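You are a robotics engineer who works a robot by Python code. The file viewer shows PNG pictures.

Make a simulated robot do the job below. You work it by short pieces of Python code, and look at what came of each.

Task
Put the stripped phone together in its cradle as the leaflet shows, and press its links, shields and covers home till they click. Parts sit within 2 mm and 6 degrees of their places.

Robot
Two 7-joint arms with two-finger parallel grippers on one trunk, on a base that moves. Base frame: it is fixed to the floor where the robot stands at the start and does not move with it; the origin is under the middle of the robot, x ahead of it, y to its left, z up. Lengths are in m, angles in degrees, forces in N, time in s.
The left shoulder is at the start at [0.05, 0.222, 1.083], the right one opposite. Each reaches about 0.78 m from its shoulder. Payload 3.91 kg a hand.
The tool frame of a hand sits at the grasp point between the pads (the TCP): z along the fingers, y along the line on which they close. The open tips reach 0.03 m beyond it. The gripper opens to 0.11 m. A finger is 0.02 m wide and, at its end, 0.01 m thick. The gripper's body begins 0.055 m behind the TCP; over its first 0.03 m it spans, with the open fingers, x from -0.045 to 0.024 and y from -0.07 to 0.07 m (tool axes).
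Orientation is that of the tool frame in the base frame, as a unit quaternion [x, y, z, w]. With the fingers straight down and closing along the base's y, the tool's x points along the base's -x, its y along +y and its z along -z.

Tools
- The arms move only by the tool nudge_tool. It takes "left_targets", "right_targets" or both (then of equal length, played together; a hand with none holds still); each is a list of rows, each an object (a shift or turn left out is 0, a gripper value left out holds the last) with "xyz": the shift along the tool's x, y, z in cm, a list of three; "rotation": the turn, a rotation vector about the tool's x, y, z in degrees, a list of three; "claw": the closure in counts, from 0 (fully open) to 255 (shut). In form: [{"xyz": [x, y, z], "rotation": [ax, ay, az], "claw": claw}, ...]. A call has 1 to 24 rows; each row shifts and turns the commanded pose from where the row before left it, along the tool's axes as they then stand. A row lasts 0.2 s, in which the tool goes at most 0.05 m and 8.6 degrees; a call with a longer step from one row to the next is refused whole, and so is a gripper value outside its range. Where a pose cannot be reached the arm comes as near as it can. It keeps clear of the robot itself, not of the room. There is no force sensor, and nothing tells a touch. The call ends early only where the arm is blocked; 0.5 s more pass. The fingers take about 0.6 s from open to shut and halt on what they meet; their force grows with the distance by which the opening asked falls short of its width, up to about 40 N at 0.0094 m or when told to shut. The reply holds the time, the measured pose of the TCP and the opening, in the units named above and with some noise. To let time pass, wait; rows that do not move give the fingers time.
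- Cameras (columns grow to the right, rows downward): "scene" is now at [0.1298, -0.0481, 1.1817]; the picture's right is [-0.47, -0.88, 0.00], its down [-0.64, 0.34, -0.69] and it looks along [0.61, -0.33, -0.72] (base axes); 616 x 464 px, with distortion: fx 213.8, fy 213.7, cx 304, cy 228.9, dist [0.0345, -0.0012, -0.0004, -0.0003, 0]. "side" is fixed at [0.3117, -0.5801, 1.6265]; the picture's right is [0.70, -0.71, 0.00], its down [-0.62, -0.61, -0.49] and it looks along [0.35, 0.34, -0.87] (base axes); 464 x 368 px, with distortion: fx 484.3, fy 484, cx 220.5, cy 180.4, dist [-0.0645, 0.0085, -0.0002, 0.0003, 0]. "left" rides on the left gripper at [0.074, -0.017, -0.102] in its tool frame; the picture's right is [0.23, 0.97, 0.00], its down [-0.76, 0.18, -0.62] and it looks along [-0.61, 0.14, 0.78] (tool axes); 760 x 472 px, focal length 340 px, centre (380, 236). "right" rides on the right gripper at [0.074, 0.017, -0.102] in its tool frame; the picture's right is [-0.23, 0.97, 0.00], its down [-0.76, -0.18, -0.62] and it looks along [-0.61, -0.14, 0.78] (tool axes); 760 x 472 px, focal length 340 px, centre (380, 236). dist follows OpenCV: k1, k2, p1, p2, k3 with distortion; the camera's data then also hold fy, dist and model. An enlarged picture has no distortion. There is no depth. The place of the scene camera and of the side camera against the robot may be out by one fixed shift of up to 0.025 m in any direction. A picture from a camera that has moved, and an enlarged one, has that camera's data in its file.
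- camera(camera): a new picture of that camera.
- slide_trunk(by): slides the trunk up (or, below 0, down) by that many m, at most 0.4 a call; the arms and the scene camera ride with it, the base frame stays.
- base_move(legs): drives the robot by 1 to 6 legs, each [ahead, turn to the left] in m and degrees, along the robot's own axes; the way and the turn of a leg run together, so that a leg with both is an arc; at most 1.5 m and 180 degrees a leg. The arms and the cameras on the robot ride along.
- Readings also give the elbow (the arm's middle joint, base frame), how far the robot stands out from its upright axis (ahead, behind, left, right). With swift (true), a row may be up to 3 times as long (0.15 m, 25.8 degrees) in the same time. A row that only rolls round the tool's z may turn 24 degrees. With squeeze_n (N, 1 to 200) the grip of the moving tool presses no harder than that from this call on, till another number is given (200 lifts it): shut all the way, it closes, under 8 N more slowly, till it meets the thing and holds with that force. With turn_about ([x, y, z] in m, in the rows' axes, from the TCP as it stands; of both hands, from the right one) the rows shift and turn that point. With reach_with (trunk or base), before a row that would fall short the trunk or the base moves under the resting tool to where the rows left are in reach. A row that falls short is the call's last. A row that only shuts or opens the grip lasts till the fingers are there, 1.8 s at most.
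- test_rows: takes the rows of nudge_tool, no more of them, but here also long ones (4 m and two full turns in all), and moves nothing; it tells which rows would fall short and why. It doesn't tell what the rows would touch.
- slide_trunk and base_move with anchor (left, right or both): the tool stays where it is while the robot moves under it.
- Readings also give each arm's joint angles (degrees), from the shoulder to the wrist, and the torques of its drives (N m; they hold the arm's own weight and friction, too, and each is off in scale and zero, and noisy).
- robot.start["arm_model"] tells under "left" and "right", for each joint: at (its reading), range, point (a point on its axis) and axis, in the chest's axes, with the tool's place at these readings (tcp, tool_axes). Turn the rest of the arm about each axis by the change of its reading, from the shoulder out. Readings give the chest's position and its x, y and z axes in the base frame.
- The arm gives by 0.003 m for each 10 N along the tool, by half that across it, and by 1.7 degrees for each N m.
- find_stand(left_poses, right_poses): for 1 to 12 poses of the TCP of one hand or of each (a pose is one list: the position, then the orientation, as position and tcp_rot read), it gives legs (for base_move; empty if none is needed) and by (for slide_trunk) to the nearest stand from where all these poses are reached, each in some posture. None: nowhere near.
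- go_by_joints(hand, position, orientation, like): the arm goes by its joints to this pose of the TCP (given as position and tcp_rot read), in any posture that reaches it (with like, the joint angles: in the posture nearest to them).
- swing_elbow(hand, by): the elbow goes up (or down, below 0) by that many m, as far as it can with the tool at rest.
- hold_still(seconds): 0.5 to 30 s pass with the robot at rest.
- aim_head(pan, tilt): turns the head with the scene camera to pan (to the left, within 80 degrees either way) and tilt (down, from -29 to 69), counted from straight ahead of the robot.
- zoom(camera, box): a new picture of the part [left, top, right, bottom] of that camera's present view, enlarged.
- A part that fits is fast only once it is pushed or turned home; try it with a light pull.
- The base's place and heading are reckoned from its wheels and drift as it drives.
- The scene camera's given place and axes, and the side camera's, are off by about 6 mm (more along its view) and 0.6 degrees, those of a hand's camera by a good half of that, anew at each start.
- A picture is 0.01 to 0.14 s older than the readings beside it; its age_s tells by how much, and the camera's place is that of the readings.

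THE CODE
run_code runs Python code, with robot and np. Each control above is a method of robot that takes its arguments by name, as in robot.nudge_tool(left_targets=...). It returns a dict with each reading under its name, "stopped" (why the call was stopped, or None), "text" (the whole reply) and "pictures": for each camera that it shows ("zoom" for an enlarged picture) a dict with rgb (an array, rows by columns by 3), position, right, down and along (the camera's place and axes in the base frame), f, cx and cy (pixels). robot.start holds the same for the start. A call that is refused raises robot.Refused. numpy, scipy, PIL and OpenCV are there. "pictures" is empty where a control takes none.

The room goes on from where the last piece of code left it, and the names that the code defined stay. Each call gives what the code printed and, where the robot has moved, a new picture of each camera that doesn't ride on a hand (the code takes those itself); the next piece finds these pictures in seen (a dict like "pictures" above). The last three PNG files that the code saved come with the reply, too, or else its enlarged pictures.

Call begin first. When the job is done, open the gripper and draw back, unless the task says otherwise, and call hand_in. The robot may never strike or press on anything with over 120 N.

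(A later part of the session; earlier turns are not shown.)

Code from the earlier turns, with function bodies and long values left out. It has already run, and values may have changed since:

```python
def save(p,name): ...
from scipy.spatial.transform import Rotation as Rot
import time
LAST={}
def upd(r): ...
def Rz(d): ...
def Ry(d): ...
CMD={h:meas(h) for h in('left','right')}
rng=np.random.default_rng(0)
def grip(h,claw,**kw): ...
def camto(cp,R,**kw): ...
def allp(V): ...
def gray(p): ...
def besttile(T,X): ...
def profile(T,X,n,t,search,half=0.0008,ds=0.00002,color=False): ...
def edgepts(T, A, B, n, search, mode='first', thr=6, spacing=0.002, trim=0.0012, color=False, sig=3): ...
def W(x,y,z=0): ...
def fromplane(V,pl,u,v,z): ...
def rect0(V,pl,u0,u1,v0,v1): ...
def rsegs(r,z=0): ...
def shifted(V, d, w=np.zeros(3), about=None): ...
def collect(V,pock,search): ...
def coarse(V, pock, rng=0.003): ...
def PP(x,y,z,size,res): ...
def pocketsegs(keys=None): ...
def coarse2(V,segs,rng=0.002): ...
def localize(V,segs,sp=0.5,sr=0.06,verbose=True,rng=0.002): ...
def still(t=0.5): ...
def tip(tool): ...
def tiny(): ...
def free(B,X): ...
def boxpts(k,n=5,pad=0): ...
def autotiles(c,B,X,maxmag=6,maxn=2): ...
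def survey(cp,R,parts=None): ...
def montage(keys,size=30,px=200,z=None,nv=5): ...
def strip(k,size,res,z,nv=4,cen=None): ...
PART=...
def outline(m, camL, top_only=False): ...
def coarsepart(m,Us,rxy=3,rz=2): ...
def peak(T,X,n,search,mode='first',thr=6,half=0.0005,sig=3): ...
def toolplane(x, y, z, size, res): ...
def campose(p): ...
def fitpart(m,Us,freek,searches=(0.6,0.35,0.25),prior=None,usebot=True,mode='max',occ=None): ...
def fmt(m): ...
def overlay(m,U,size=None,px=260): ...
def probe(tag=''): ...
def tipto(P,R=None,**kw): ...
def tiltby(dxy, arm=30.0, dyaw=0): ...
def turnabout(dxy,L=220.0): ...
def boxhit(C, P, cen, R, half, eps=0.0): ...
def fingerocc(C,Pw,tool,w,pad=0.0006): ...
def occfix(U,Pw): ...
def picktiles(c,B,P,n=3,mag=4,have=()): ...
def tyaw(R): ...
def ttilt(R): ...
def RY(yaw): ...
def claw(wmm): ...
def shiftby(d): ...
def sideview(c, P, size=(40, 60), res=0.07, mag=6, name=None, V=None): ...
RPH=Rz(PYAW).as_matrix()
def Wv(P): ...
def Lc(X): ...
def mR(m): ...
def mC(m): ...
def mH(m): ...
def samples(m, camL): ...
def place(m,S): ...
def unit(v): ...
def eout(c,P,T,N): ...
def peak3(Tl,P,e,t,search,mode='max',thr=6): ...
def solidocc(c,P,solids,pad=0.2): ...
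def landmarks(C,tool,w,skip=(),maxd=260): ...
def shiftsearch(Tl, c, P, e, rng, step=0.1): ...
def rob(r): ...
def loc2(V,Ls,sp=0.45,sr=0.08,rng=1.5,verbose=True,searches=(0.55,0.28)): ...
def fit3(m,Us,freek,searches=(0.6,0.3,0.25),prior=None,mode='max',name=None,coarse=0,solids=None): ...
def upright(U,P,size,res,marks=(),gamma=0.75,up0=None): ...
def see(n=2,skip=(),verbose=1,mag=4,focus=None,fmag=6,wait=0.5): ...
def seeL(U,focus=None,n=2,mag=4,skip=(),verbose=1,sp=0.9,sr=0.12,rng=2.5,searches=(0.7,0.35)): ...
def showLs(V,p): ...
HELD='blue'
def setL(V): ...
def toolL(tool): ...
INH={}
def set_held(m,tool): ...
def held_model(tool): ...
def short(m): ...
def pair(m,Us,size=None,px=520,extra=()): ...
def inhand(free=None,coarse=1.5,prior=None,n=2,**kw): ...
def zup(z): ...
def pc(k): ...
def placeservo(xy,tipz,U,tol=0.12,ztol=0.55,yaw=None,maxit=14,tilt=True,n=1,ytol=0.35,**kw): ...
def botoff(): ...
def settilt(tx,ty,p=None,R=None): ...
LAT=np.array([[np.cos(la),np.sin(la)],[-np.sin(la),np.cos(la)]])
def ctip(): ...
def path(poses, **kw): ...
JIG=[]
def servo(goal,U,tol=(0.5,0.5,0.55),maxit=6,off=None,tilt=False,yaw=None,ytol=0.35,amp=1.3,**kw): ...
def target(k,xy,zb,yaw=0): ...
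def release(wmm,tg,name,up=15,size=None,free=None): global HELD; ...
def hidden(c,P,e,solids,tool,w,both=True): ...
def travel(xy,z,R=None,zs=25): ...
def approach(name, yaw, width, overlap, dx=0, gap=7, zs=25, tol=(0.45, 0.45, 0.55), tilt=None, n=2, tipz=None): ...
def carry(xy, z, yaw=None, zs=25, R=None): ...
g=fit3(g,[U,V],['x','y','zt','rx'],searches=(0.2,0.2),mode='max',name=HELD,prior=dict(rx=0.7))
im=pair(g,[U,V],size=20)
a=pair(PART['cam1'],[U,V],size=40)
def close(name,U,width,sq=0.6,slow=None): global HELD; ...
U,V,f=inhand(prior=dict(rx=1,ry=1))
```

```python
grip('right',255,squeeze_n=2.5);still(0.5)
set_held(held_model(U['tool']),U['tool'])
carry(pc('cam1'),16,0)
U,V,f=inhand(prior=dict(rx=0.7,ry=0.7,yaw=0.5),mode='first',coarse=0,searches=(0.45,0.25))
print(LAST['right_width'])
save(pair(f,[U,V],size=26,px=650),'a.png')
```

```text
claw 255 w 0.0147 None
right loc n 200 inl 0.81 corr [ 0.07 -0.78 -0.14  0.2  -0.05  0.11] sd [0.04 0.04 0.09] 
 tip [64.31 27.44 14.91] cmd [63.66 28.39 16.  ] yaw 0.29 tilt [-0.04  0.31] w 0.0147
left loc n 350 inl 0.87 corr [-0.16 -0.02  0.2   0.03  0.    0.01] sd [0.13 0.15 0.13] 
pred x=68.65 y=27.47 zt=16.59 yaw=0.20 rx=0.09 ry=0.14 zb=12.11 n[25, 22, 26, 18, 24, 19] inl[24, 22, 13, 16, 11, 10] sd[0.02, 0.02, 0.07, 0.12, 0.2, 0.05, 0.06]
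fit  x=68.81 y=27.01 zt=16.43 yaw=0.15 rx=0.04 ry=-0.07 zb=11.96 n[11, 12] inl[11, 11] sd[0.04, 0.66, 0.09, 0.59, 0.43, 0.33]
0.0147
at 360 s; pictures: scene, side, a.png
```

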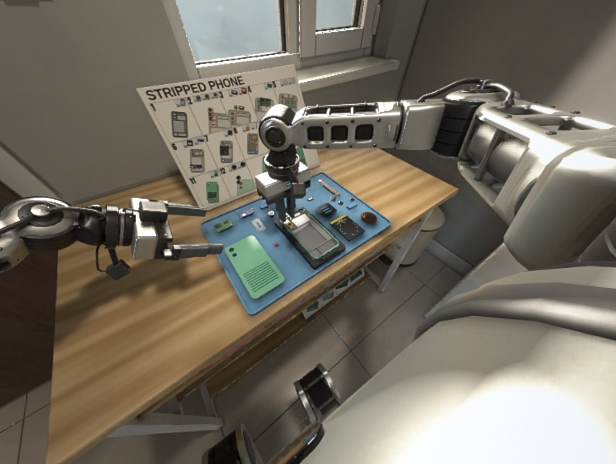

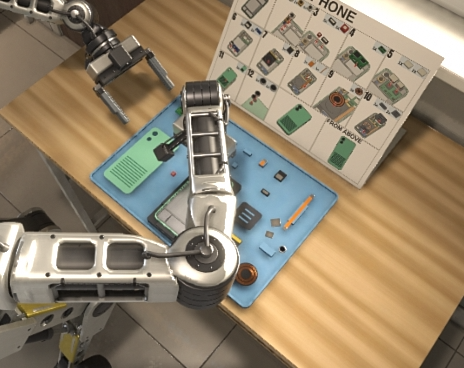

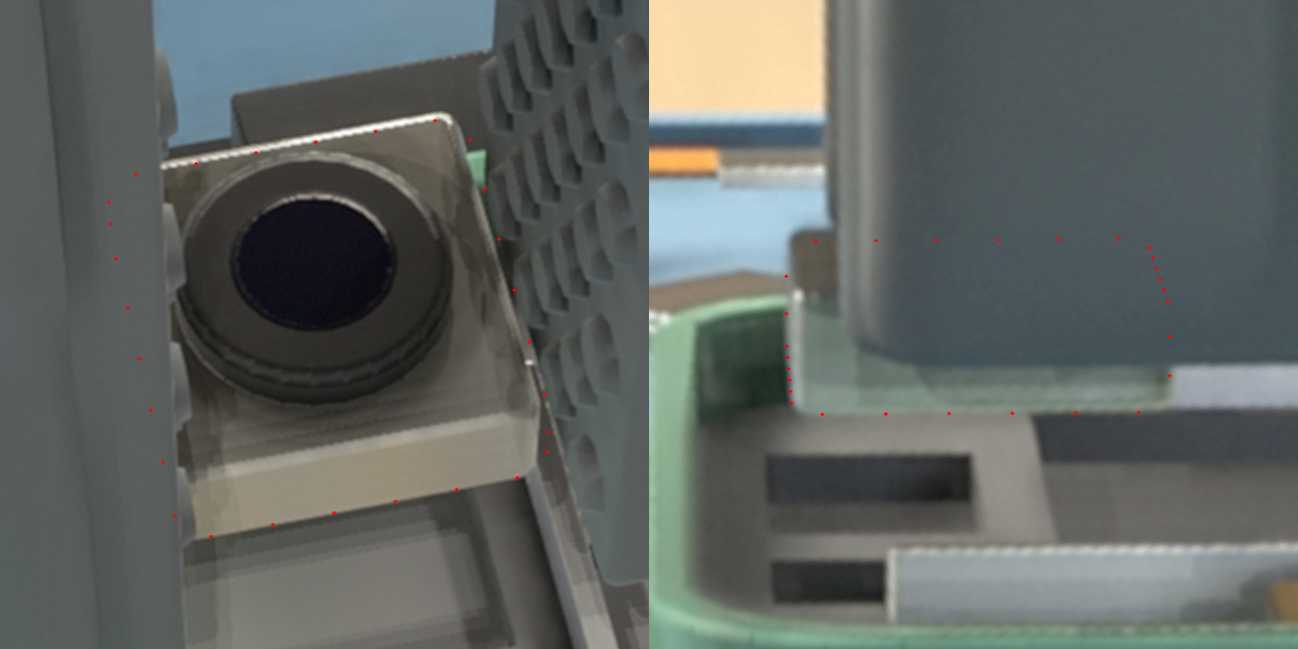

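```python
def centred(m,U):
    m=dict(m);t,R=toolL(U['tool']);c=mC(m);c=c-R[:,1]*((c-t)@R[:,1]+0.05);m.update(x=c[0],y=c[1]);return m
g=centred(f,U);g.update(t=4.9,zt=f['zt']+0.45,rx=0,ry=0)
g=fit3(g,[U,V],['x','zt','t','lx'],searches=(0.25,0.2),mode='first',name=HELD,prior=dict(t=0.3,lx=0.1));print(short(g),g['t'],g['lx'])
im=pair(g,[U,V],size=24);set_held(g,U['tool']);print(INH['off'],botoff())
U=placeservo(pc('cam1'),8.5,U,tol=0.6,ztol=0.7,yaw=0)
U=placeservo(pc('cam1'),5.7,U,tol=0.13,ztol=0.58,maxit=30,yaw=0,ytol=0.4)
print(short(held_model(U['tool'])))
save(np.hstack([im,pair(held_model(U['tool']),[U],size=26)]),'a.png')
```

```text
x=68.78 y=27.42 zt=16.99 yaw=0.15 rx=0.00 ry=0.00 zb=12.04 n[9, 13] inl[9, 12] sd[0.04, 0.08, 0.1, 0.06] 4.954315923245677 14.849338683283117
[-4.4694 -0.0482  0.3974] [-4.4694 -0.0482  2.8746]
  servo 1 ok err [ 0.41  0.   -0.46] yawerr -0.03 tip [63.12 28.41  8.96] tilt [-0.1  0.1] n 119 inl 0.92 sd [0.04 0.05 0.1 ] 
  servo 30 NOT OK err [-0.04  0.23 -0.03] yawerr 0.06 tip [63.57 28.2   5.71] tilt [ 0.1 -0.1] n 116 inl 0.90 sd [0.05 0.05 0.1 ] [[0.23, 0.15, -0.69], [-0.65, 0.74, 0.78], [0.39, 0.06, -0.2], [0.97, -0.28, -0.14], [0.11, 0.61, -0.23], [-0.84, -0.75, -0.38], [-0.15, 0.14, 0.03], [-0.04, 0.23, -0.03]]
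x=68.04 y=28.16 zt=7.80 yaw=-0.06 rx=-0.45 ry=-0.10 zb=2.85 n[9, 13] inl[9, 12] sd[0.04, 0.08, 0.1, 0.06]
at 403 s; pictures: scene, side, a.png
```

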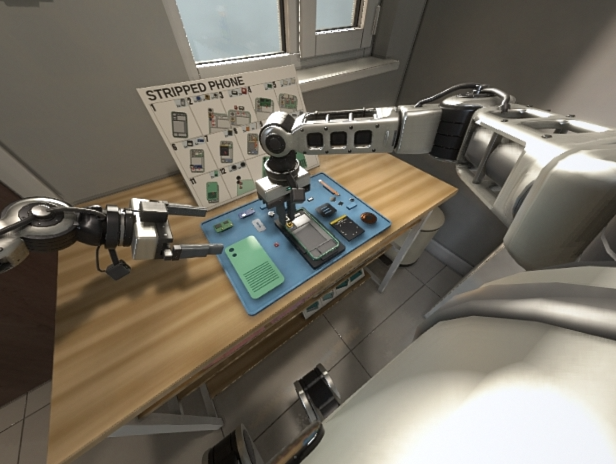

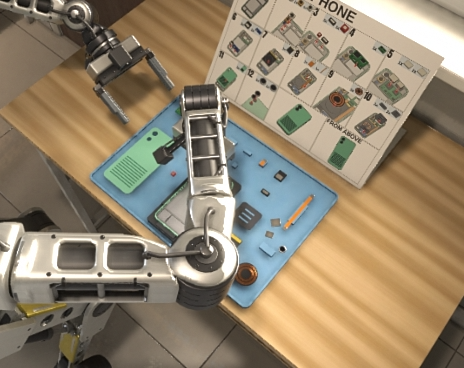

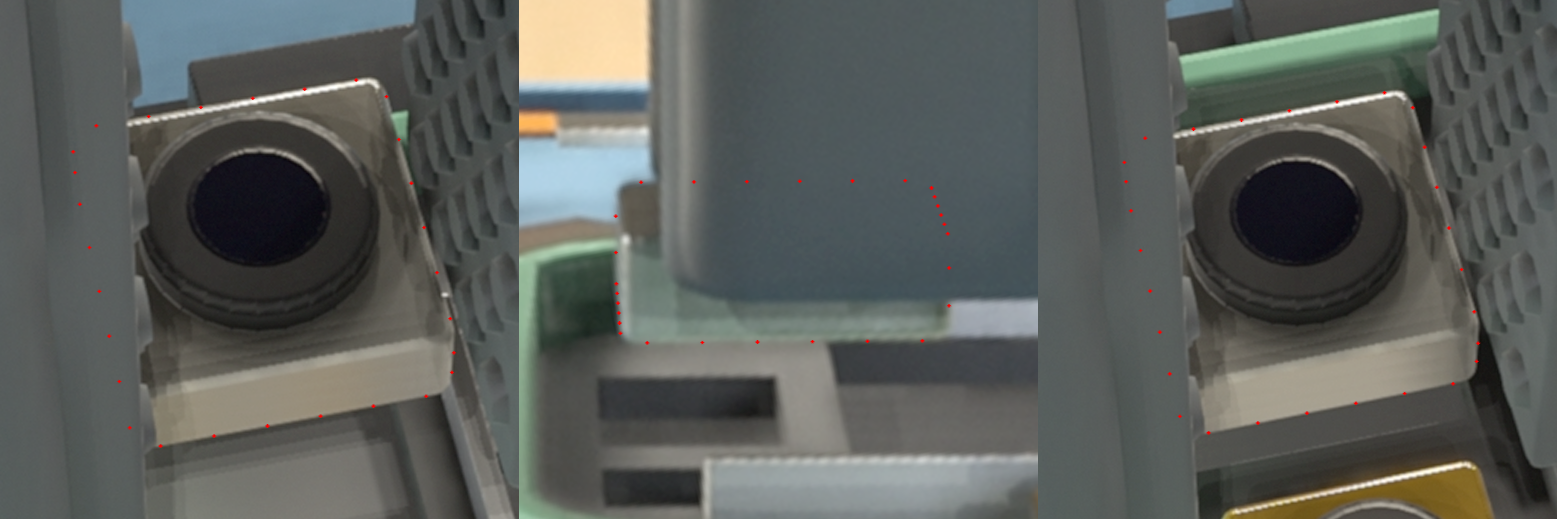

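```python
for j in JIG[-32:]: print(None if j[0] is None else np.round(np.degrees(j[0]),1),j[1].round(2),(j[1][:2]@LAT.T).round(2),j[2].round(2))
print((pc('cam1')-(RPH.T@RY(0).apply(botoff()))[:2])@LAT.T%1)
tiny()
```

```text
None [ 0.28 -0.55 -1.04] [-0.55  0.29] [0.11 0.21]
None [ 0.28 -0.55 -1.04] [-0.55  0.29] [0.11 0.21]
None [ 0.3  -0.56 -1.03] [-0.57  0.28] [0.08 0.21]
[101.1   1.1] [ 1.3  -0.16 -1.09] [-1.15 -0.62] [0.5 0.3]
[204.5   1.2] [ 1.21 -0.26 -1.25] [-1.13 -0.49] [0.52 0.43]
[161.2   0.9] [ 1.15 -0.38 -0.64] [-1.16 -0.36] [0.5  0.56]
[110.3   0.8] [ 1.23 -0.18  0.31] [-1.11 -0.57] [0.55 0.35]
[234.3   0.8] [ 1.01 -0.87 -0.13] [-1.33  0.12] [0.33 0.04]
[310.4   0.8] [ 1.28 -0.32  0.02] [-1.22 -0.48] [0.43 0.44]
[242.4   1. ] [ 1.13 -0.09  0.02] [-0.97 -0.58] [0.69 0.34]
[226.2   1.2] [ 0.9   0.05 -0.  ] [-0.71 -0.57] [0.95 0.35]
[61.2  0.7] [ 0.9   0.2  -0.22] [-0.62 -0.69] [0.04 0.23]
[43.9  0.6] [ 1.8  -0.51 -0.27] [-1.76 -0.63] [0.9  0.29]
[192.3   0.7] [ 1.04 -0.14 -0.05] [-0.93 -0.49] [0.73 0.43]
[290.6   0.6] [ 1.11 -0.06  0.09] [-0.94 -0.6 ] [0.72 0.33]
[134.9   0.9] [1.07 0.14 0.05] [-0.78 -0.74] [0.87 0.19]
[78.   0.8] [ 1.55 -0.57 -0.01] [-1.59 -0.43] [0.07 0.49]
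[80.2  0.8] [ 1.55 -0.39  0.06] [-1.49 -0.58] [0.17 0.34]
[333.7   0.9] [ 1.22 -0.48 -0.02] [-1.28 -0.32] [0.38 0.6 ]
[138.9   1. ] [ 1.19 -0.24  0.05] [-1.1  -0.49] [0.55 0.43]
[239.1   1.1] [ 1.06 -0.13 -0.06] [-0.94 -0.51] [0.72 0.41]
[30.5  1. ] [ 0.77 -0.07 -0.34] [-0.67 -0.39] [0.99 0.53]
[264.9   1.2] [ 0.99 -0.02 -0.3 ] [-0.82 -0.55] [0.84 0.37]
[211.9   0.7] [ 0.22 -0.7  -0.37] [-0.59  0.45] [0.07 0.37]
[30.1  0.8] [ 0.46 -0.71  0.38] [-0.79  0.31] [0.87 0.24]
[333.9   0.9] [ 1.33 -1.3  -0.09] [-1.83  0.28] [0.82 0.21]
[322.4   0.9] [ 1.12 -1.19 -0.11] [-1.6   0.32] [0.06 0.25]
[271.8   0.9] [ 0.53 -0.86 -0.17] [-0.93  0.39] [0.73 0.32]
[255.1   0.8] [ 0.58 -1.17 -0.08] [-1.15  0.61] [0.51 0.53]
[320.4   0.8] [ 0.94 -0.6   0.07] [-1.12 -0.06] [0.54 0.86]
[2.2 1.1] [ 0.84 -0.68 -0.33] [-1.08  0.06] [0.58 0.98]
[243.6   1.1] [ 0.72 -0.76 -0.29] [-1.03  0.2 ] [0.63 0.13]
[0.7906 0.9574]
at 403 s; pictures: t.png
```

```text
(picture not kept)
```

```python
def elbow(by):
    r=upd(robot.swing_elbow(hand='right',by=by));
    if r['stopped']: print('elbow',r['stopped'])
    return r
JIG.clear()
shiftby([0,0,3]);U=see(n=1,verbose=0)
def rep(tag):
    print(tag,(U['tip']-ctip()).round(2),((U['tip'][:2]@LAT.T)%1).round(2),LAST['right_elbow'],LAST['right_joint angles'])
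rep('up')
for by in(0.02,0.02,-0.02,-0.02,-0.02):
    elbow(by);U=see(n=1,verbose=0);rep('elbow %g'%by)
    shiftby([0,0,0]);U=see(n=1,verbose=0);rep('   null')
for d in([0,2],[0,-2],[2,0],[-2,0],[0,2],[0,-2]):
    T=ctip();R=CMD['right'][1];q=np.r_[np.array(d)@LAT,0];path([(T+q,R,1),(T+q,R,1),(T,R,1)]);U=see(n=1,verbose=0);rep(str(d))
tiny()
```

```text
up [-0.04 -0.25 -0.36] [0.54 0.15] [0.4254, -0.4233, 1.032] [76.1, 46.8, -86.9, 96.5, 79.6, -84.1, 45.8]
elbow 0.02 [-0.07 -0.23 -0.32] [0.58 0.14] [0.429, -0.4241, 1.048] [81.0, 46.9, -93.5, 96.5, 82.5, -80.8, 46.4]
   null [-0.11 -0.24 -0.47] [0.61 0.18] [0.429, -0.4241, 1.048] [80.9, 46.9, -93.5, 96.5, 82.5, -80.8, 46.4]
elbow 0.02 [-0.02 -0.14 -0.38] [0.6  0.05] [0.43, -0.4241, 1.0665] [87.5, 46.4, -101.6, 96.7, 86.5, -76.9, 46.8]
   null [-0.08 -0.23 -0.48] [0.58 0.16] [0.4341, -0.4267, 1.0668] [87.5, 46.4, -101.6, 96.7, 86.5, -76.9, 46.8]
elbow -0.02 [ 0.1  -0.35 -0.08] [0.38 0.15] [0.4313, -0.4246, 1.055] [84.5, 46.8, -97.3, 96.7, 84.7, -79.3, 46.6]
   null [ 0.11 -0.29 -0.11] [0.4  0.09] [0.4313, -0.4246, 1.055] [84.5, 46.8, -97.3, 96.7, 84.7, -79.3, 46.6]
elbow -0.02 [ 0.04 -0.36 -0.16] [0.42 0.19] [0.4293, -0.4259, 1.0389] [80.1, 47.0, -91.4, 96.7, 82.1, -82.3, 46.2]
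   null [ 0.12 -0.32 -0.06] [0.37 0.12] [0.4293, -0.4259, 1.0389] [80.1, 47.0, -91.4, 96.7, 82.1, -82.3, 46.2]
elbow -0.02 [ 0.09 -0.3  -0.12] [0.41 0.12] [0.4228, -0.4221, 1.0273] [74.2, 46.8, -83.7, 96.6, 78.5, -86.1, 45.5]
   null [ 0.12 -0.29 -0.05] [0.39 0.09] [0.4228, -0.4221, 1.0273] [74.2, 46.8, -83.7, 96.6, 78.5, -86.1, 45.5]
[0, 2] [ 0.19 -0.23  0.02] [0.37 1.  ] [0.4228, -0.4221, 1.0273] [74.1, 46.8, -83.6, 96.6, 78.5, -86.1, 45.5]
[0, -2] [ 0.58 -0.53 -0.09] [0.88 0.02] [0.4228, -0.4221, 1.0273] [74.1, 46.7, -83.6, 96.5, 78.5, -86.1, 45.4]
[2, 0] [ 0.6  -0.5  -0.06] [0.87 0.98] [0.4228, -0.4221, 1.0273] [74.1, 46.7, -83.5, 96.5, 78.5, -86.1, 45.4]
[-2, 0] [ 0.64 -0.43  0.12] [0.89 0.9 ] [0.4228, -0.4221, 1.0273] [74.1, 46.7, -83.5, 96.5, 78.5, -86.2, 45.4]
[0, 2] [ 0.36 -0.87  0.06] [0.86 0.43] [0.4271, -0.4234, 1.0227] [74.0, 46.8, -83.4, 96.6, 78.4, -86.2, 45.4]
[0, -2] [ 0.37 -0.86  0.01] [0.86 0.41] [0.4271, -0.4234, 1.0227] [74.0, 46.8, -83.4, 96.5, 78.4, -86.2, 45.4]
at 423 s; pictures: scene, side, t.png
```

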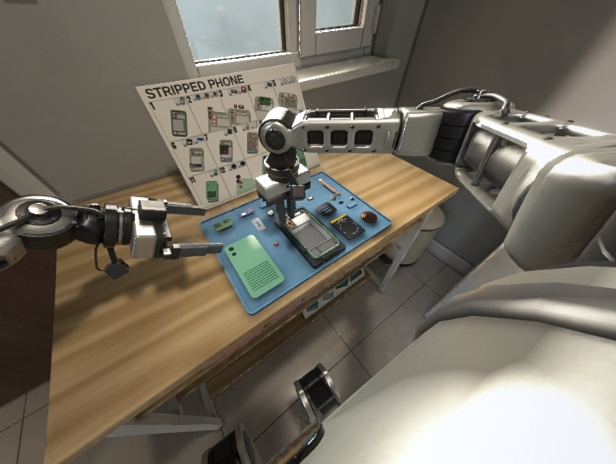

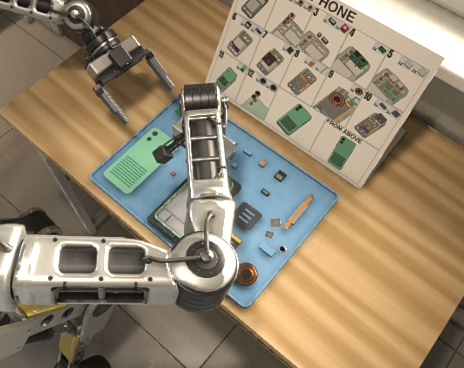

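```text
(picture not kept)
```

```python
def servo(goal,U,tol=(0.5,0.5,0.55),maxit=6,off=None,tilt=False,yaw=None,ytol=0.35,amp=0.6,lat=0,loosen=0.0,**kw):
    goal=np.array(goal,float);tol0=np.array(tol,float);hist=[];Rb=CMD['right'][1];amp=np.broadcast_to(amp,2)
    for it in range(maxit+1):
        tol=tol0+np.array([1,1,0])*loosen*it/max(maxit,1)
        P=U['tip'] if off is None else Lc(tip(U['tool'])+U['tool'][1].apply(np.array(off)*1e-3))
        e=goal-P;ey=0 if yaw is None else (yaw-tyaw(U['tool'][1])+180)%360-180
        U['err']=e;U['ok']=bool((np.abs(e)<=tol).all() and abs(ey)<=ytol);hist.append(e.round(2).tolist())
        if U['ok'] or it==maxit: break
        ry=ey*0.8 if abs(ey)>ytol else 0;Rb=Rz(ry)*Rb
        dz=np.sign(e[2])*max(1,round(abs(e[2]))) if abs(e[2])>tol[2] else 0
        K=np.round(LAT@e[:2])+np.array([[i,j] for i in(-1,0,1) for j in(-1,0,1)]);c=(np.abs(e[:2]-K@LAT)/tol[:2]).max(1)
        if (np.abs(e[:2])<=tol[:2]).all(): d=np.zeros(2);good=True
        else: d=K[c.argmin()]@LAT;good=c.min()<=1.05
        if not good: d=np.round(LAT@e[:2]*0.85)@LAT
        T=ctip()+[d[0],d[1],dz];R=Rz(ry)*CMD['right'][1];n=max(1,int(np.ceil(abs(dz)/4)))
        if good or abs(dz)>1 or (it==0 and np.linalg.norm(d)>0): path([(T,R,n)])
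        else:
            w=lambda s:Rot.from_rotvec(RPH@np.radians([*(rng.uniform(-1,1,2)*amp*s),0]))*Rb
            if lat and rng.random()<0.5:
                a=rng.uniform(0,2*np.pi);q=np.array([np.cos(a),np.sin(a),0])*lat
                if rng.random()<0.5: R=w(1)
                path([(T+q,R,1),(T+q,R,1),(T,R,1)])
            else:
                R1=w(2);path([(T,R1,n),(T,R1,1),(T,w(1),1)])
        U=see(verbose=0,**kw)
    print('  servo',it,'ok' if U['ok'] else 'NOT OK','err',e.round(2),'yawerr %.2f'%ey,'tip',U['tip'].round(2),'tilt',ttilt(U['tool'][1]).round(1),'n',U.get('n'),'inl %.2f'%U.get('inl',0),'sd',U['sd'].round(2),'' if U['ok'] else hist[-8:])
    U['Rb']=Rb
    return U
t0=time.time()
U=placeservo(pc('cam1'),5.75,U,tol=0.12,ztol=0.65,maxit=40,yaw=0,ytol=0.45,lat=1.3,loosen=0.08)
print(short(held_model(U['tool'])),time.time()-t0)
save(pair(held_model(U['tool']),[U],size=26),'a.png')
```

```text
servo 6 ok err [-0.02  0.   -0.35] yawerr 0.14 tip [63.58 28.45  6.14] tilt [-0.5 -0.3] n 117 inl 0.93 sd [0.05 0.05 0.1 ] 
x=68.05 y=28.40 zt=8.18 yaw=-0.14 rx=-0.57 ry=0.50 zb=3.23 n[9, 13] inl[9, 12] sd[0.04, 0.08, 0.1, 0.06] 65.44265913963318
at 430 s; pictures: scene, side, a.png
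```

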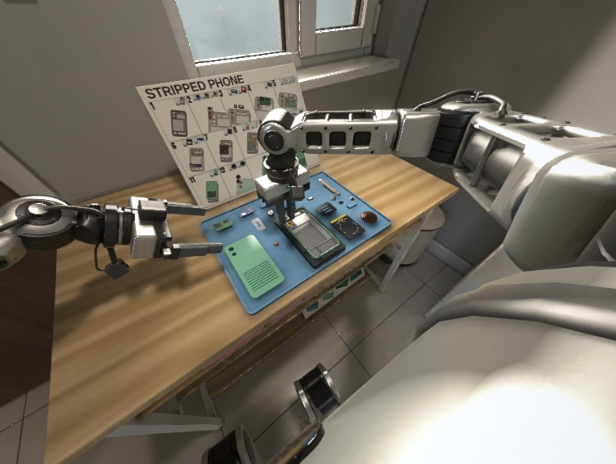

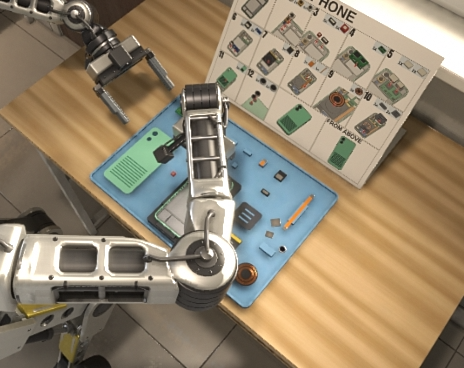

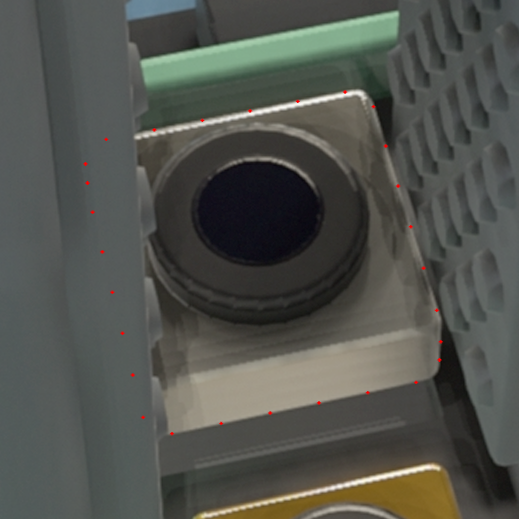

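```python
PART['cam1'].update(t=4.95,lx=14.85,ly=14.85)
U=placeservo(pc('cam1'),5.1,U,tol=0.15,ztol=0.6,maxit=1,yaw=0,ytol=0.5)
if U['ok']: U,V,f=release(19,target('cam1',pc('cam1'),-2.1),'cam1')
else: tiny()
```

```text
servo 1 ok err [-0.01  0.05  0.35] yawerr 0.09 tip [63.57 28.39  4.74] tilt [-0.5 -0.2] n 112 inl 0.90 sd [0.05 0.05 0.1 ] 
claw 211 w 0.0174 None
right loc n 216 inl 0.75 corr [-0.53 -1.    0.25  0.11 -0.02  0.1 ] sd [0.04 0.03 0.1 ] 
 tip [63.28 28.11 19.95] cmd [62.85 28.97 20.  ] yaw 0.14 tilt [-0.45 -0.1 ] w 0.0194
left loc n 337 inl 0.87 corr [ 0. -0.  0. -0. -0.  0.] sd [0.13 0.16 0.13] 
target x=68.00 y=28.39 zt=2.85 yaw=0.00 rx=0.00 ry=0.00 zb=-2.10 
fit    x=67.75 y=28.12 zt=2.53 yaw=0.20 rx=0.00 ry=0.00 zb=-2.42 n[13, 10] inl[10, 6] sd[0.06, 0.06, 0.07, 0.51]
at 434 s; pictures: scene, side, a.png
```

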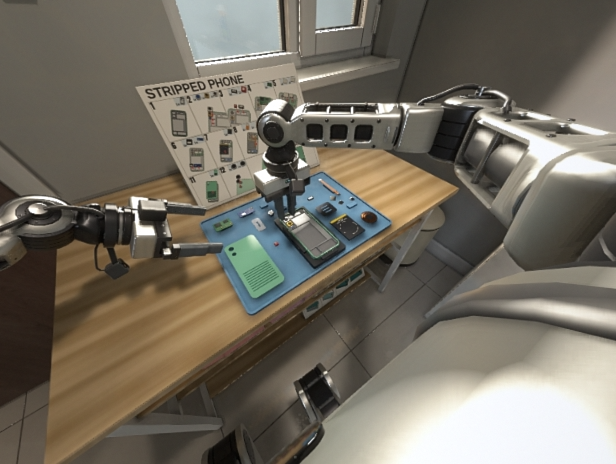

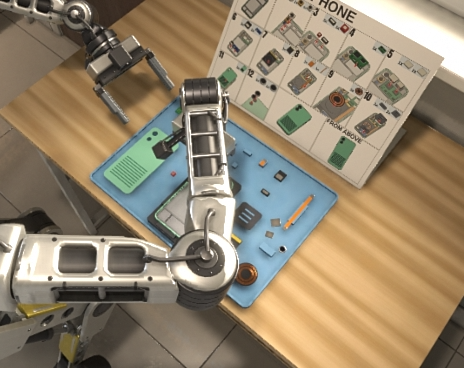

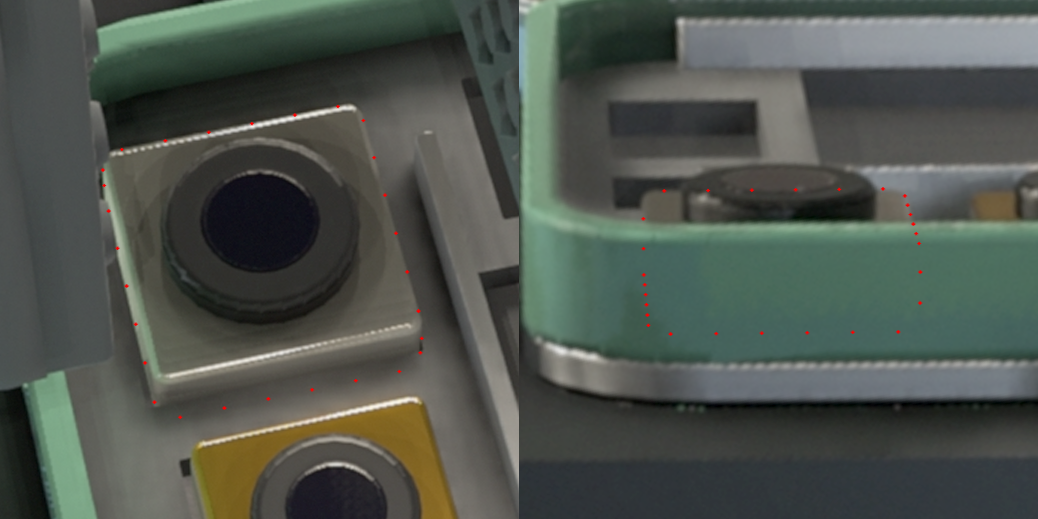

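```python
PART['cam1']=f;PART['gold'].update(t=4.8)
def pick(name,yaw,width,overlap,dx=0,gap=5,force=2.5,**kw):
    grip('right',claw(LAST['right_width']*1e3),squeeze_n=200) if False else None
    U=approach(name,yaw,width,overlap,dx=dx,gap=gap,**kw)
    close(name,U,width,slow=1)
    grip('right',255,squeeze_n=force);still(0.5);return U
def grip(h,c,**kw):
    r=upd(robot.nudge_tool(**{h+'_targets':[{'claw':int(c)}]},**kw))
    if r['stopped']: print('grip stopped',r['stopped'])
    return r
def opento(wmm):
    grip('right',claw(wmm),squeeze_n=200)
def approach(name,yaw,width,overlap,dx=0,gap=7,zs=25,tol=(0.45,0.45,0.55),tilt=None,n=2,tipz=None,amp=0.4):
    m=PART[name];R=RY(yaw) if tilt is None else RY(yaw)*Ry(tilt);ax=(RPH.T@RY(yaw).apply([1,0,0]))[:2];xy=np.array([m['x'],m['y']])-ax*dx
    p=ctip()
    if p[2]<zs: tipto([p[0],p[1],zs],step=0.015)
    opento(width+gap);travel(xy,m['zt']+m.get('up',0)+7,R,zs)
    z=m['zt']-overlap if tipz is None else tipz
    U=see(n=n);U=servo([*xy,m['zt']+m.get('up',0)+2.5],U,tol=(0.7,0.7,0.8),yaw=yaw,n=n)
    return servo([*xy,z],U,tol=tol,yaw=yaw,maxit=12,n=n,amp=amp)
def measure(free=('zt',),mode='max',searches=(0.6,0.3,0.2),size=None,coarse=0,extra=(),prior=None,px=600):
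    U=see(n=2);V=seeL(U,n=1);m=centred(held_model(U['tool']),U)
    ax='x' if abs(np.cos(np.radians(tyaw(U['tool'][1]))))>0.7 else 'y'
    f=fit3(m,[U,V],[ax]+list(free),name=HELD,mode=mode,searches=searches,coarse=coarse,prior=dict(dict(rx=0.7,ry=0.7,yaw=0.5,t=0.25),**(prior or {})))
    print('pred',short(m));print('fit ',short(f),'t=%.2f'%f['t']);save(pair(f,[U,V],size=size,px=px),'a.png');return U,V,f
U=pick('ear',0,17.8,1.4,dx=-3)
carry(pc('ear'),16,0)
U,V,f=measure(['zt','t'])
```

```text
right loc n 153 inl 0.87 corr [ 0.21  0.36  0.14  0.08 -0.08  0.08] sd [0.03 0.05 0.08] 
 tip [112.1  -83.93  -5.33] cmd [110.95 -85.4   -5.51] yaw 0.17 tilt [0.16 0.1 ] w 0.0225
  servo 1 ok err [0.1  0.48 0.41] yawerr -0.11 tip [110.85 -85.88 -10.42] tilt [0.2 0. ] n 166 inl 0.90 sd [0.02 0.04 0.06] 
  servo 6 ok err [ 0.28 -0.18  0.03] yawerr -0.15 tip [110.67 -85.22 -13.94] tilt [0.2 0.1] n 161 inl 0.86 sd [0.02 0.03 0.06] 
off at grip [-3.27 -0.    0.78] w 0.0177
right loc n 239 inl 0.87 corr [ 0.43 -0.26  0.09  0.18 -0.12  0.12] sd [0.03 0.02 0.04] 
 tip [70.98 -9.16 15.7 ] cmd [68.73 -9.53 16.  ] yaw 0.23 tilt [0.17 0.21] w 0.0002
left loc n 327 inl 0.87 corr [-0.    0.11  0.12  0.01  0.02  0.01] sd [0.14 0.16 0.14] 
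pred x=74.25 y=-9.20 zt=17.12 yaw=0.07 rx=0.14 ry=0.01 zb=12.72 n[21, 28, 24, 28, 28, 20] inl[18, 28, 24, 21, 10, 20] sd[0.02, 0.02, 0.07, 0.1, 0.2, 0.05, 0.05]
fit  x=74.25 y=-9.20 zt=17.12 yaw=0.07 rx=0.14 ry=0.01 zb=12.72 no edges t=4.40
at 455 s; pictures: scene, side, a.png
```

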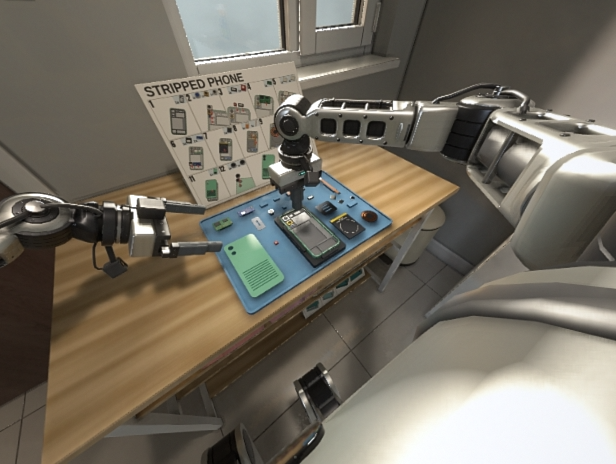

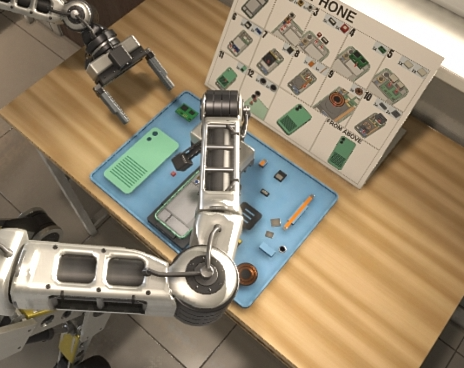

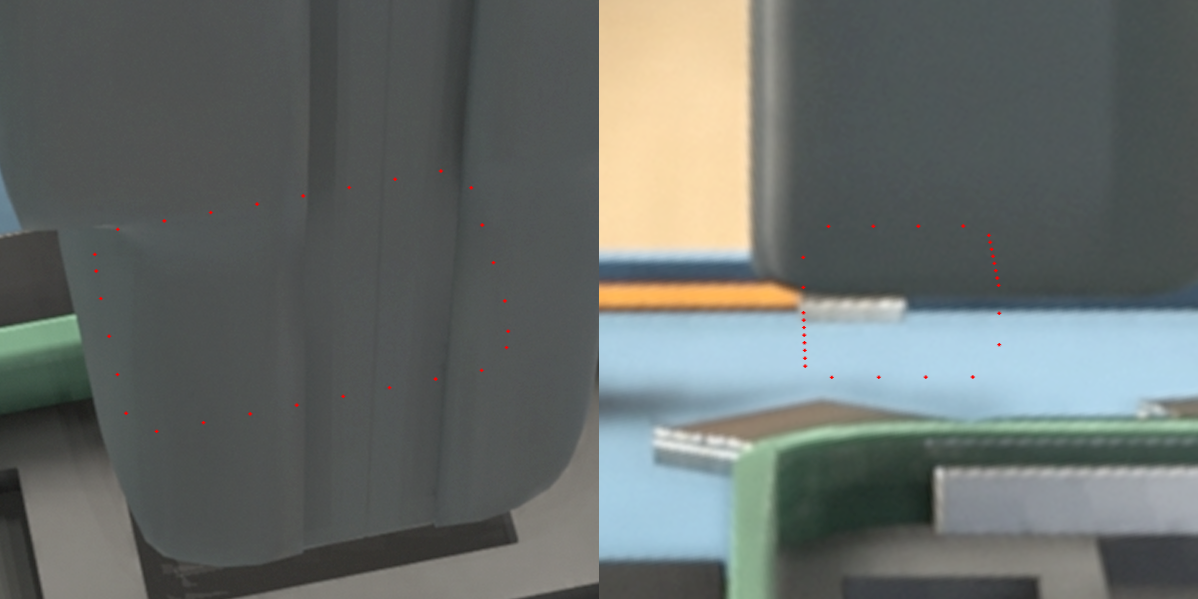

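```python
HELD=None
opento(24);m=PART['ear'];travel([m['x']-3,m['y']],2,RY(0))
U=see(focus=mC(m),skip=['ear']);V=seeL(U,focus=mC(m),n=1,skip=['ear'])
f=fit3(m,[U,V],['x','y','zt','yaw','t'],name='ear',coarse=2,mode='max',prior=dict(t=0.4));print(short(f),f['t'])
save(pair(f,[U,V],px=600),'a.png')
```

```text
right loc n 149 inl 0.88 corr [-0.16  0.38  0.38  0.08  0.    0.07] sd [0.03 0.05 0.08] 
 tip [110.88 -85.     2.04] cmd [110.95 -85.4    2.  ] yaw 0.20 tilt [0.07 0.1 ] w 0.024
left loc n 336 inl 0.83 corr [-0.34 -0.15 -0.19 -0.03  0.01  0.06] sd [0.19 0.15 0.15] 
x=112.87 y=-84.58 zt=-12.29 yaw=0.50 zb=-16.61 n[26, 25] inl[21, 23] sd[0.04, 0.05, 0.07, 0.29, 0.08] 4.323444277018425
at 458 s; pictures: scene, side, a.png
```

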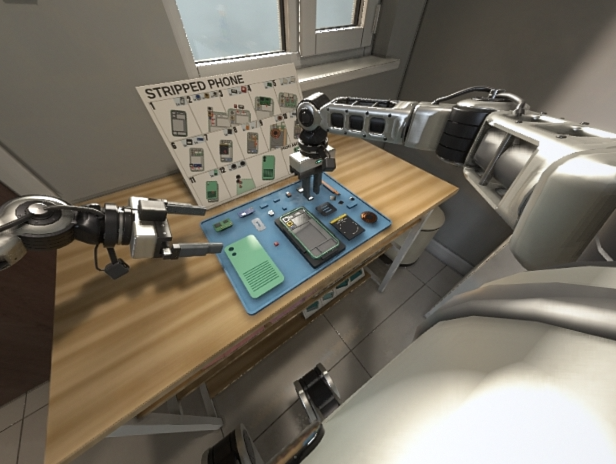

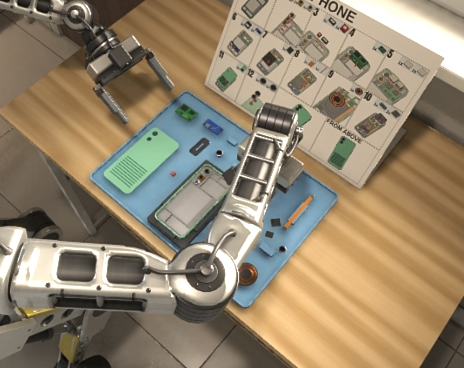

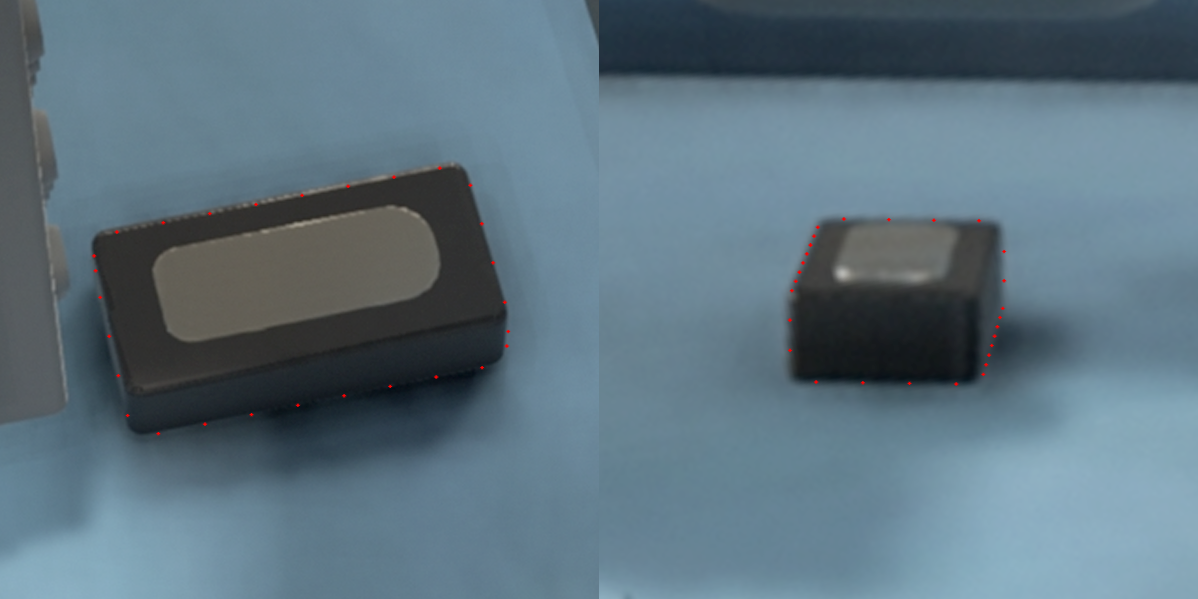

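```python
import scipy.optimize as so_
def least_squares(f,x0,**kw):
    x0=np.array(x0,float)
    if kw: return so_.least_squares(f,x0,**kw)
    s=so_.least_squares(lambda d:f(x0+(d-1)*0.1),np.ones(len(x0)));s.x=x0+(s.x-1)*0.1;s.jac=s.jac*10;return s
PART['ear'].update(x=f['x'],y=f['y'],yaw=0.4,zt=-12.4,t=4.35)
U=pick('ear',0.3,17.8,2.1,dx=-3,force=2)
print(LAST['right_width'])
shiftby([0,0,3]);still();print(LAST['right_width'])
U,V,f=measure(['zt'])
```

```text
right loc n 158 inl 0.89 corr [ 0.14  0.54  0.57  0.05 -0.03  0.21] sd [0.03 0.04 0.06] 
 tip [111.49 -83.33  -5.53] cmd [109.87 -84.6   -5.4 ] yaw 0.69 tilt [0.08 0.15] w 0.0231
  servo 2 ok err [-0.41 -0.27  0.3 ] yawerr 0.16 tip [110.28 -84.33 -10.2 ] tilt [0.2 0.1] n 159 inl 0.87 sd [0.02 0.04 0.06] 
  servo 4 ok err [ 0.01 -0.02  0.47] yawerr 0.09 tip [109.87 -84.58 -14.97] tilt [0.1 0.2] n 153 inl 0.79 sd [0.03 0.04 0.06] 
off at grip [-3.01 -0.   -0.39] w 0.0179
0.0179
0.0179
right loc n 136 inl 0.77 corr [ 0.46  0.64  0.16  0.09 -0.06  0.14] sd [0.03 0.06 0.08] 
 tip [109.96 -84.2  -11.81] cmd [107.9  -85.65 -11.4 ] yaw 0.24 tilt [0.1  0.15] w 0.0179
left loc n 338 inl 0.83 corr [-0.42 -0.07 -0.2  -0.04  0.    0.06] sd [0.19 0.15 0.15] 
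pred x=112.97 y=-84.24 zt=-9.24 yaw=0.43 rx=-0.01 ry=-0.01 zb=-13.59 n[21, 28, 24, 28, 28, 20] inl[18, 28, 24, 21, 10, 20] sd[0.02, 0.02, 0.07, 0.1, 0.2, 0.05, 0.05]
fit  x=112.93 y=-84.24 zt=-8.25 yaw=0.43 rx=-0.01 ry=-0.01 zb=-12.60 n[14, 0] inl[13, 0] sd[0.59, 0.96] t=4.35
at 473 s; pictures: scene, side, a.png
```

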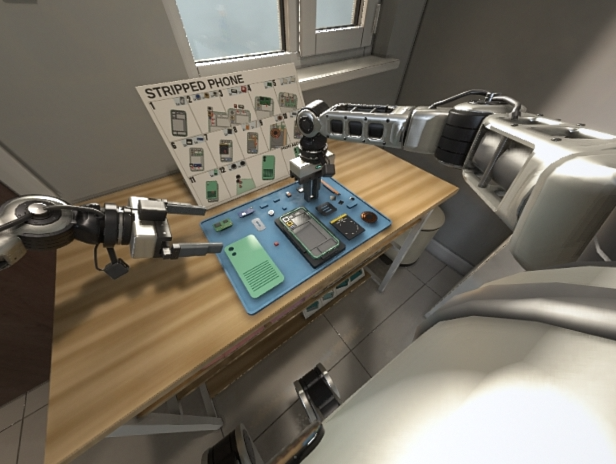

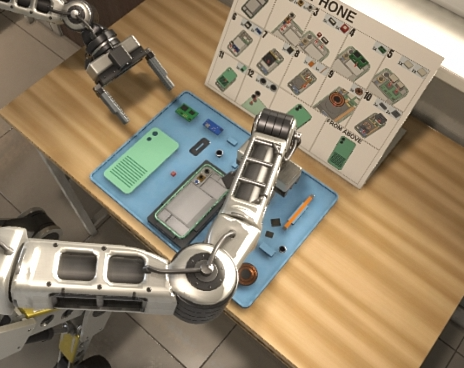

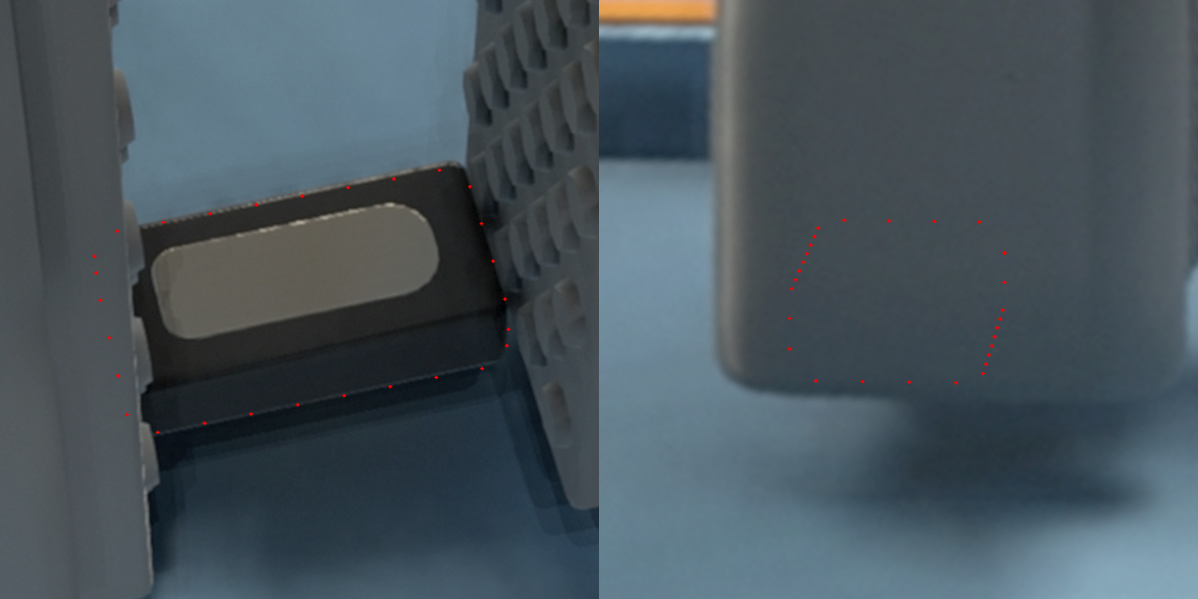

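```python
set_held(f,U['tool'])
carry([55,0],18,-90)
U,V,f=measure(['zt','t','rx'],coarse=1.5,prior=dict(rx=3))
print(LAST['right_width'])
```

```text
right loc n 231 inl 0.88 corr [-0.05  0.15 -0.03 -0.03  0.01  0.04] sd [0.02 0.03 0.06] 
 tip [55.69  1.45 17.57] cmd [55.05  2.97 18.  ] yaw -89.68 tilt [ 0.02 -0.16] w 0.0179
left loc n 336 inl 0.88 corr [-0.04  0.04  0.16  0.02  0.01  0.  ] sd [0.15 0.16 0.14] 
pred x=55.65 y=-1.51 zt=21.13 yaw=-89.49 rx=-0.07 ry=0.15 zb=16.78 n[14, 0] inl[13, 0] sd[0.59, 0.96]
fit  x=55.65 y=-2.06 zt=20.53 yaw=-89.49 rx=1.28 ry=0.15 zb=16.11 n[14, 14] inl[11, 11] sd[0.06, 0.09, 0.16, 1.36] t=4.41
0.0179
at 478 s; pictures: scene, side, a.png
```

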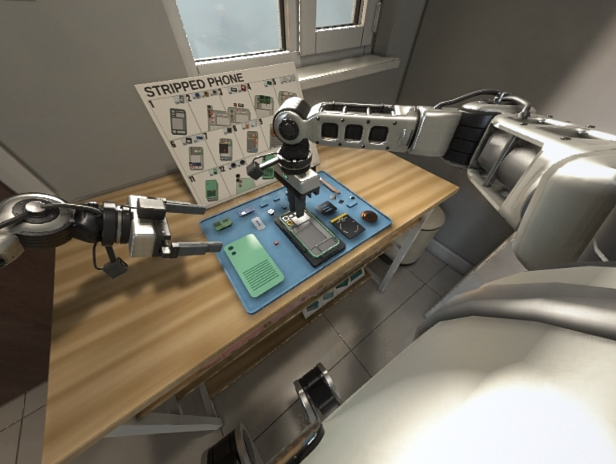

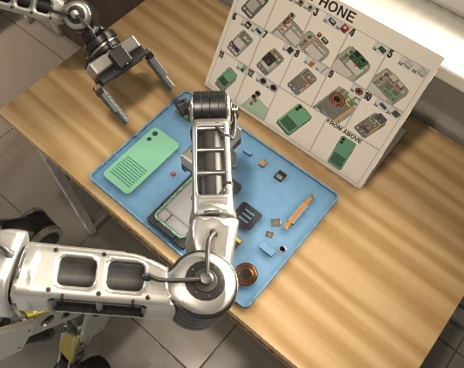

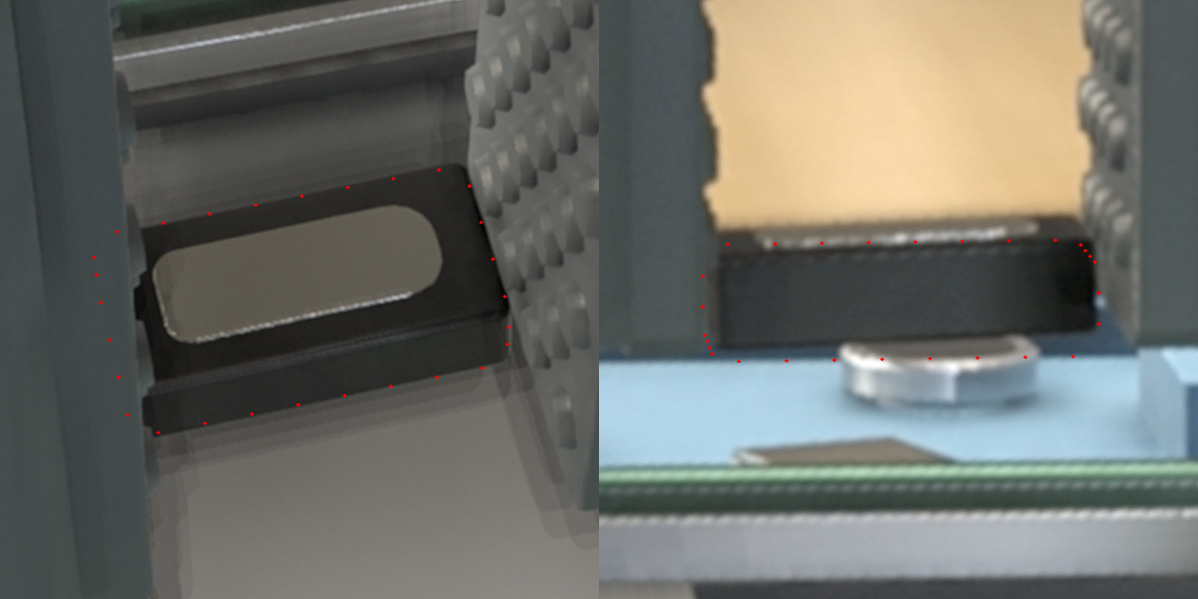

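```python
g=dict(f);g.update(zt=f['zt']+0.9,y=f['y']+0.5,ry=0,rx=0)
g=fit3(g,[U,V],['y','zt','rx','ry'],name=HELD,searches=(0.4,0.25),prior=dict(rx=2,ry=2));print(short(g));im=pair(g,[U,V],px=500)
set_held(g,U['tool']);print(INH['off'])
carry([115,-80],-9,0);U=see();U=placeservo([115,-80],-13.8,U,tol=1.5,ztol=0.6)
h=held_model(U['tool']);print('before',short(h))
grip('right',255,squeeze_n=1);still(0.5)
grip('right',claw(22));still(1);print(LAST['right_width']);shiftby([0,0,12]);HELD=None
m=target('ear',[h['x'],h['y']],-16.75,h['yaw']);PART['ear']=m
U=see(focus=mC(m),skip=['ear']);V=seeL(U,focus=mC(m),n=1,skip=['ear'])
f=fit3(m,[U,V],['x','y','zt','yaw'],name='ear',coarse=1.5);print('after',short(f))
save(np.vstack([im,pair(f,[U,V],px=500)]),'a.png')
```

```text
x=55.65 y=-1.43 zt=21.51 yaw=-89.49 rx=-0.72 ry=2.05 zb=17.10 n[18, 17] inl[18, 14] sd[0.05, 0.04, 0.53, 0.41]
[-2.8927 -0.0495 -1.7287]
right loc n 136 inl 0.80 corr [ 0.07  0.93  0.4   0.13 -0.03  0.05] sd [0.02 0.05 0.09] 
 tip [113.76 -78.92  -9.39] cmd [112.11 -79.95  -9.  ] yaw -0.03 tilt [0.03 0.24] w 0.0179
  servo 1 ok err [-0.34  0.92 -0.48] yawerr 0.00 tip [112.45 -80.86 -13.32] tilt [0.  0.1] n 73 inl 0.93 sd [0.09 0.11 0.21] 
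before x=115.34 y=-80.92 zt=-9.39 yaw=0.07 rx=-1.96 ry=-0.58 zb=-13.80 n[18, 17] inl[18, 14] sd[0.05, 0.04, 0.53, 0.41]
0.0223
right loc n 147 inl 0.87 corr [ 0.73 -0.1  -0.12  0.11 -0.09 -0.03] sd [0.02 0.04 0.07] 
 tip [111.82 -79.97  -0.64] cmd [110.13 -81.    -1.  ] yaw -0.08 tilt [0.07 0.21] w 0.0223
left loc n 337 inl 0.82 corr [-0.32 -0.08 -0.07 -0.03  0.01  0.05] sd [0.19 0.15 0.15] 
after x=115.37 y=-80.57 zt=-12.41 yaw=0.39 rx=0.00 ry=0.00 zb=-16.76 n[23, 24] inl[11, 23] sd[0.04, 0.05, 0.05, 0.31]
at 489 s; pictures: scene, side, a.png
```

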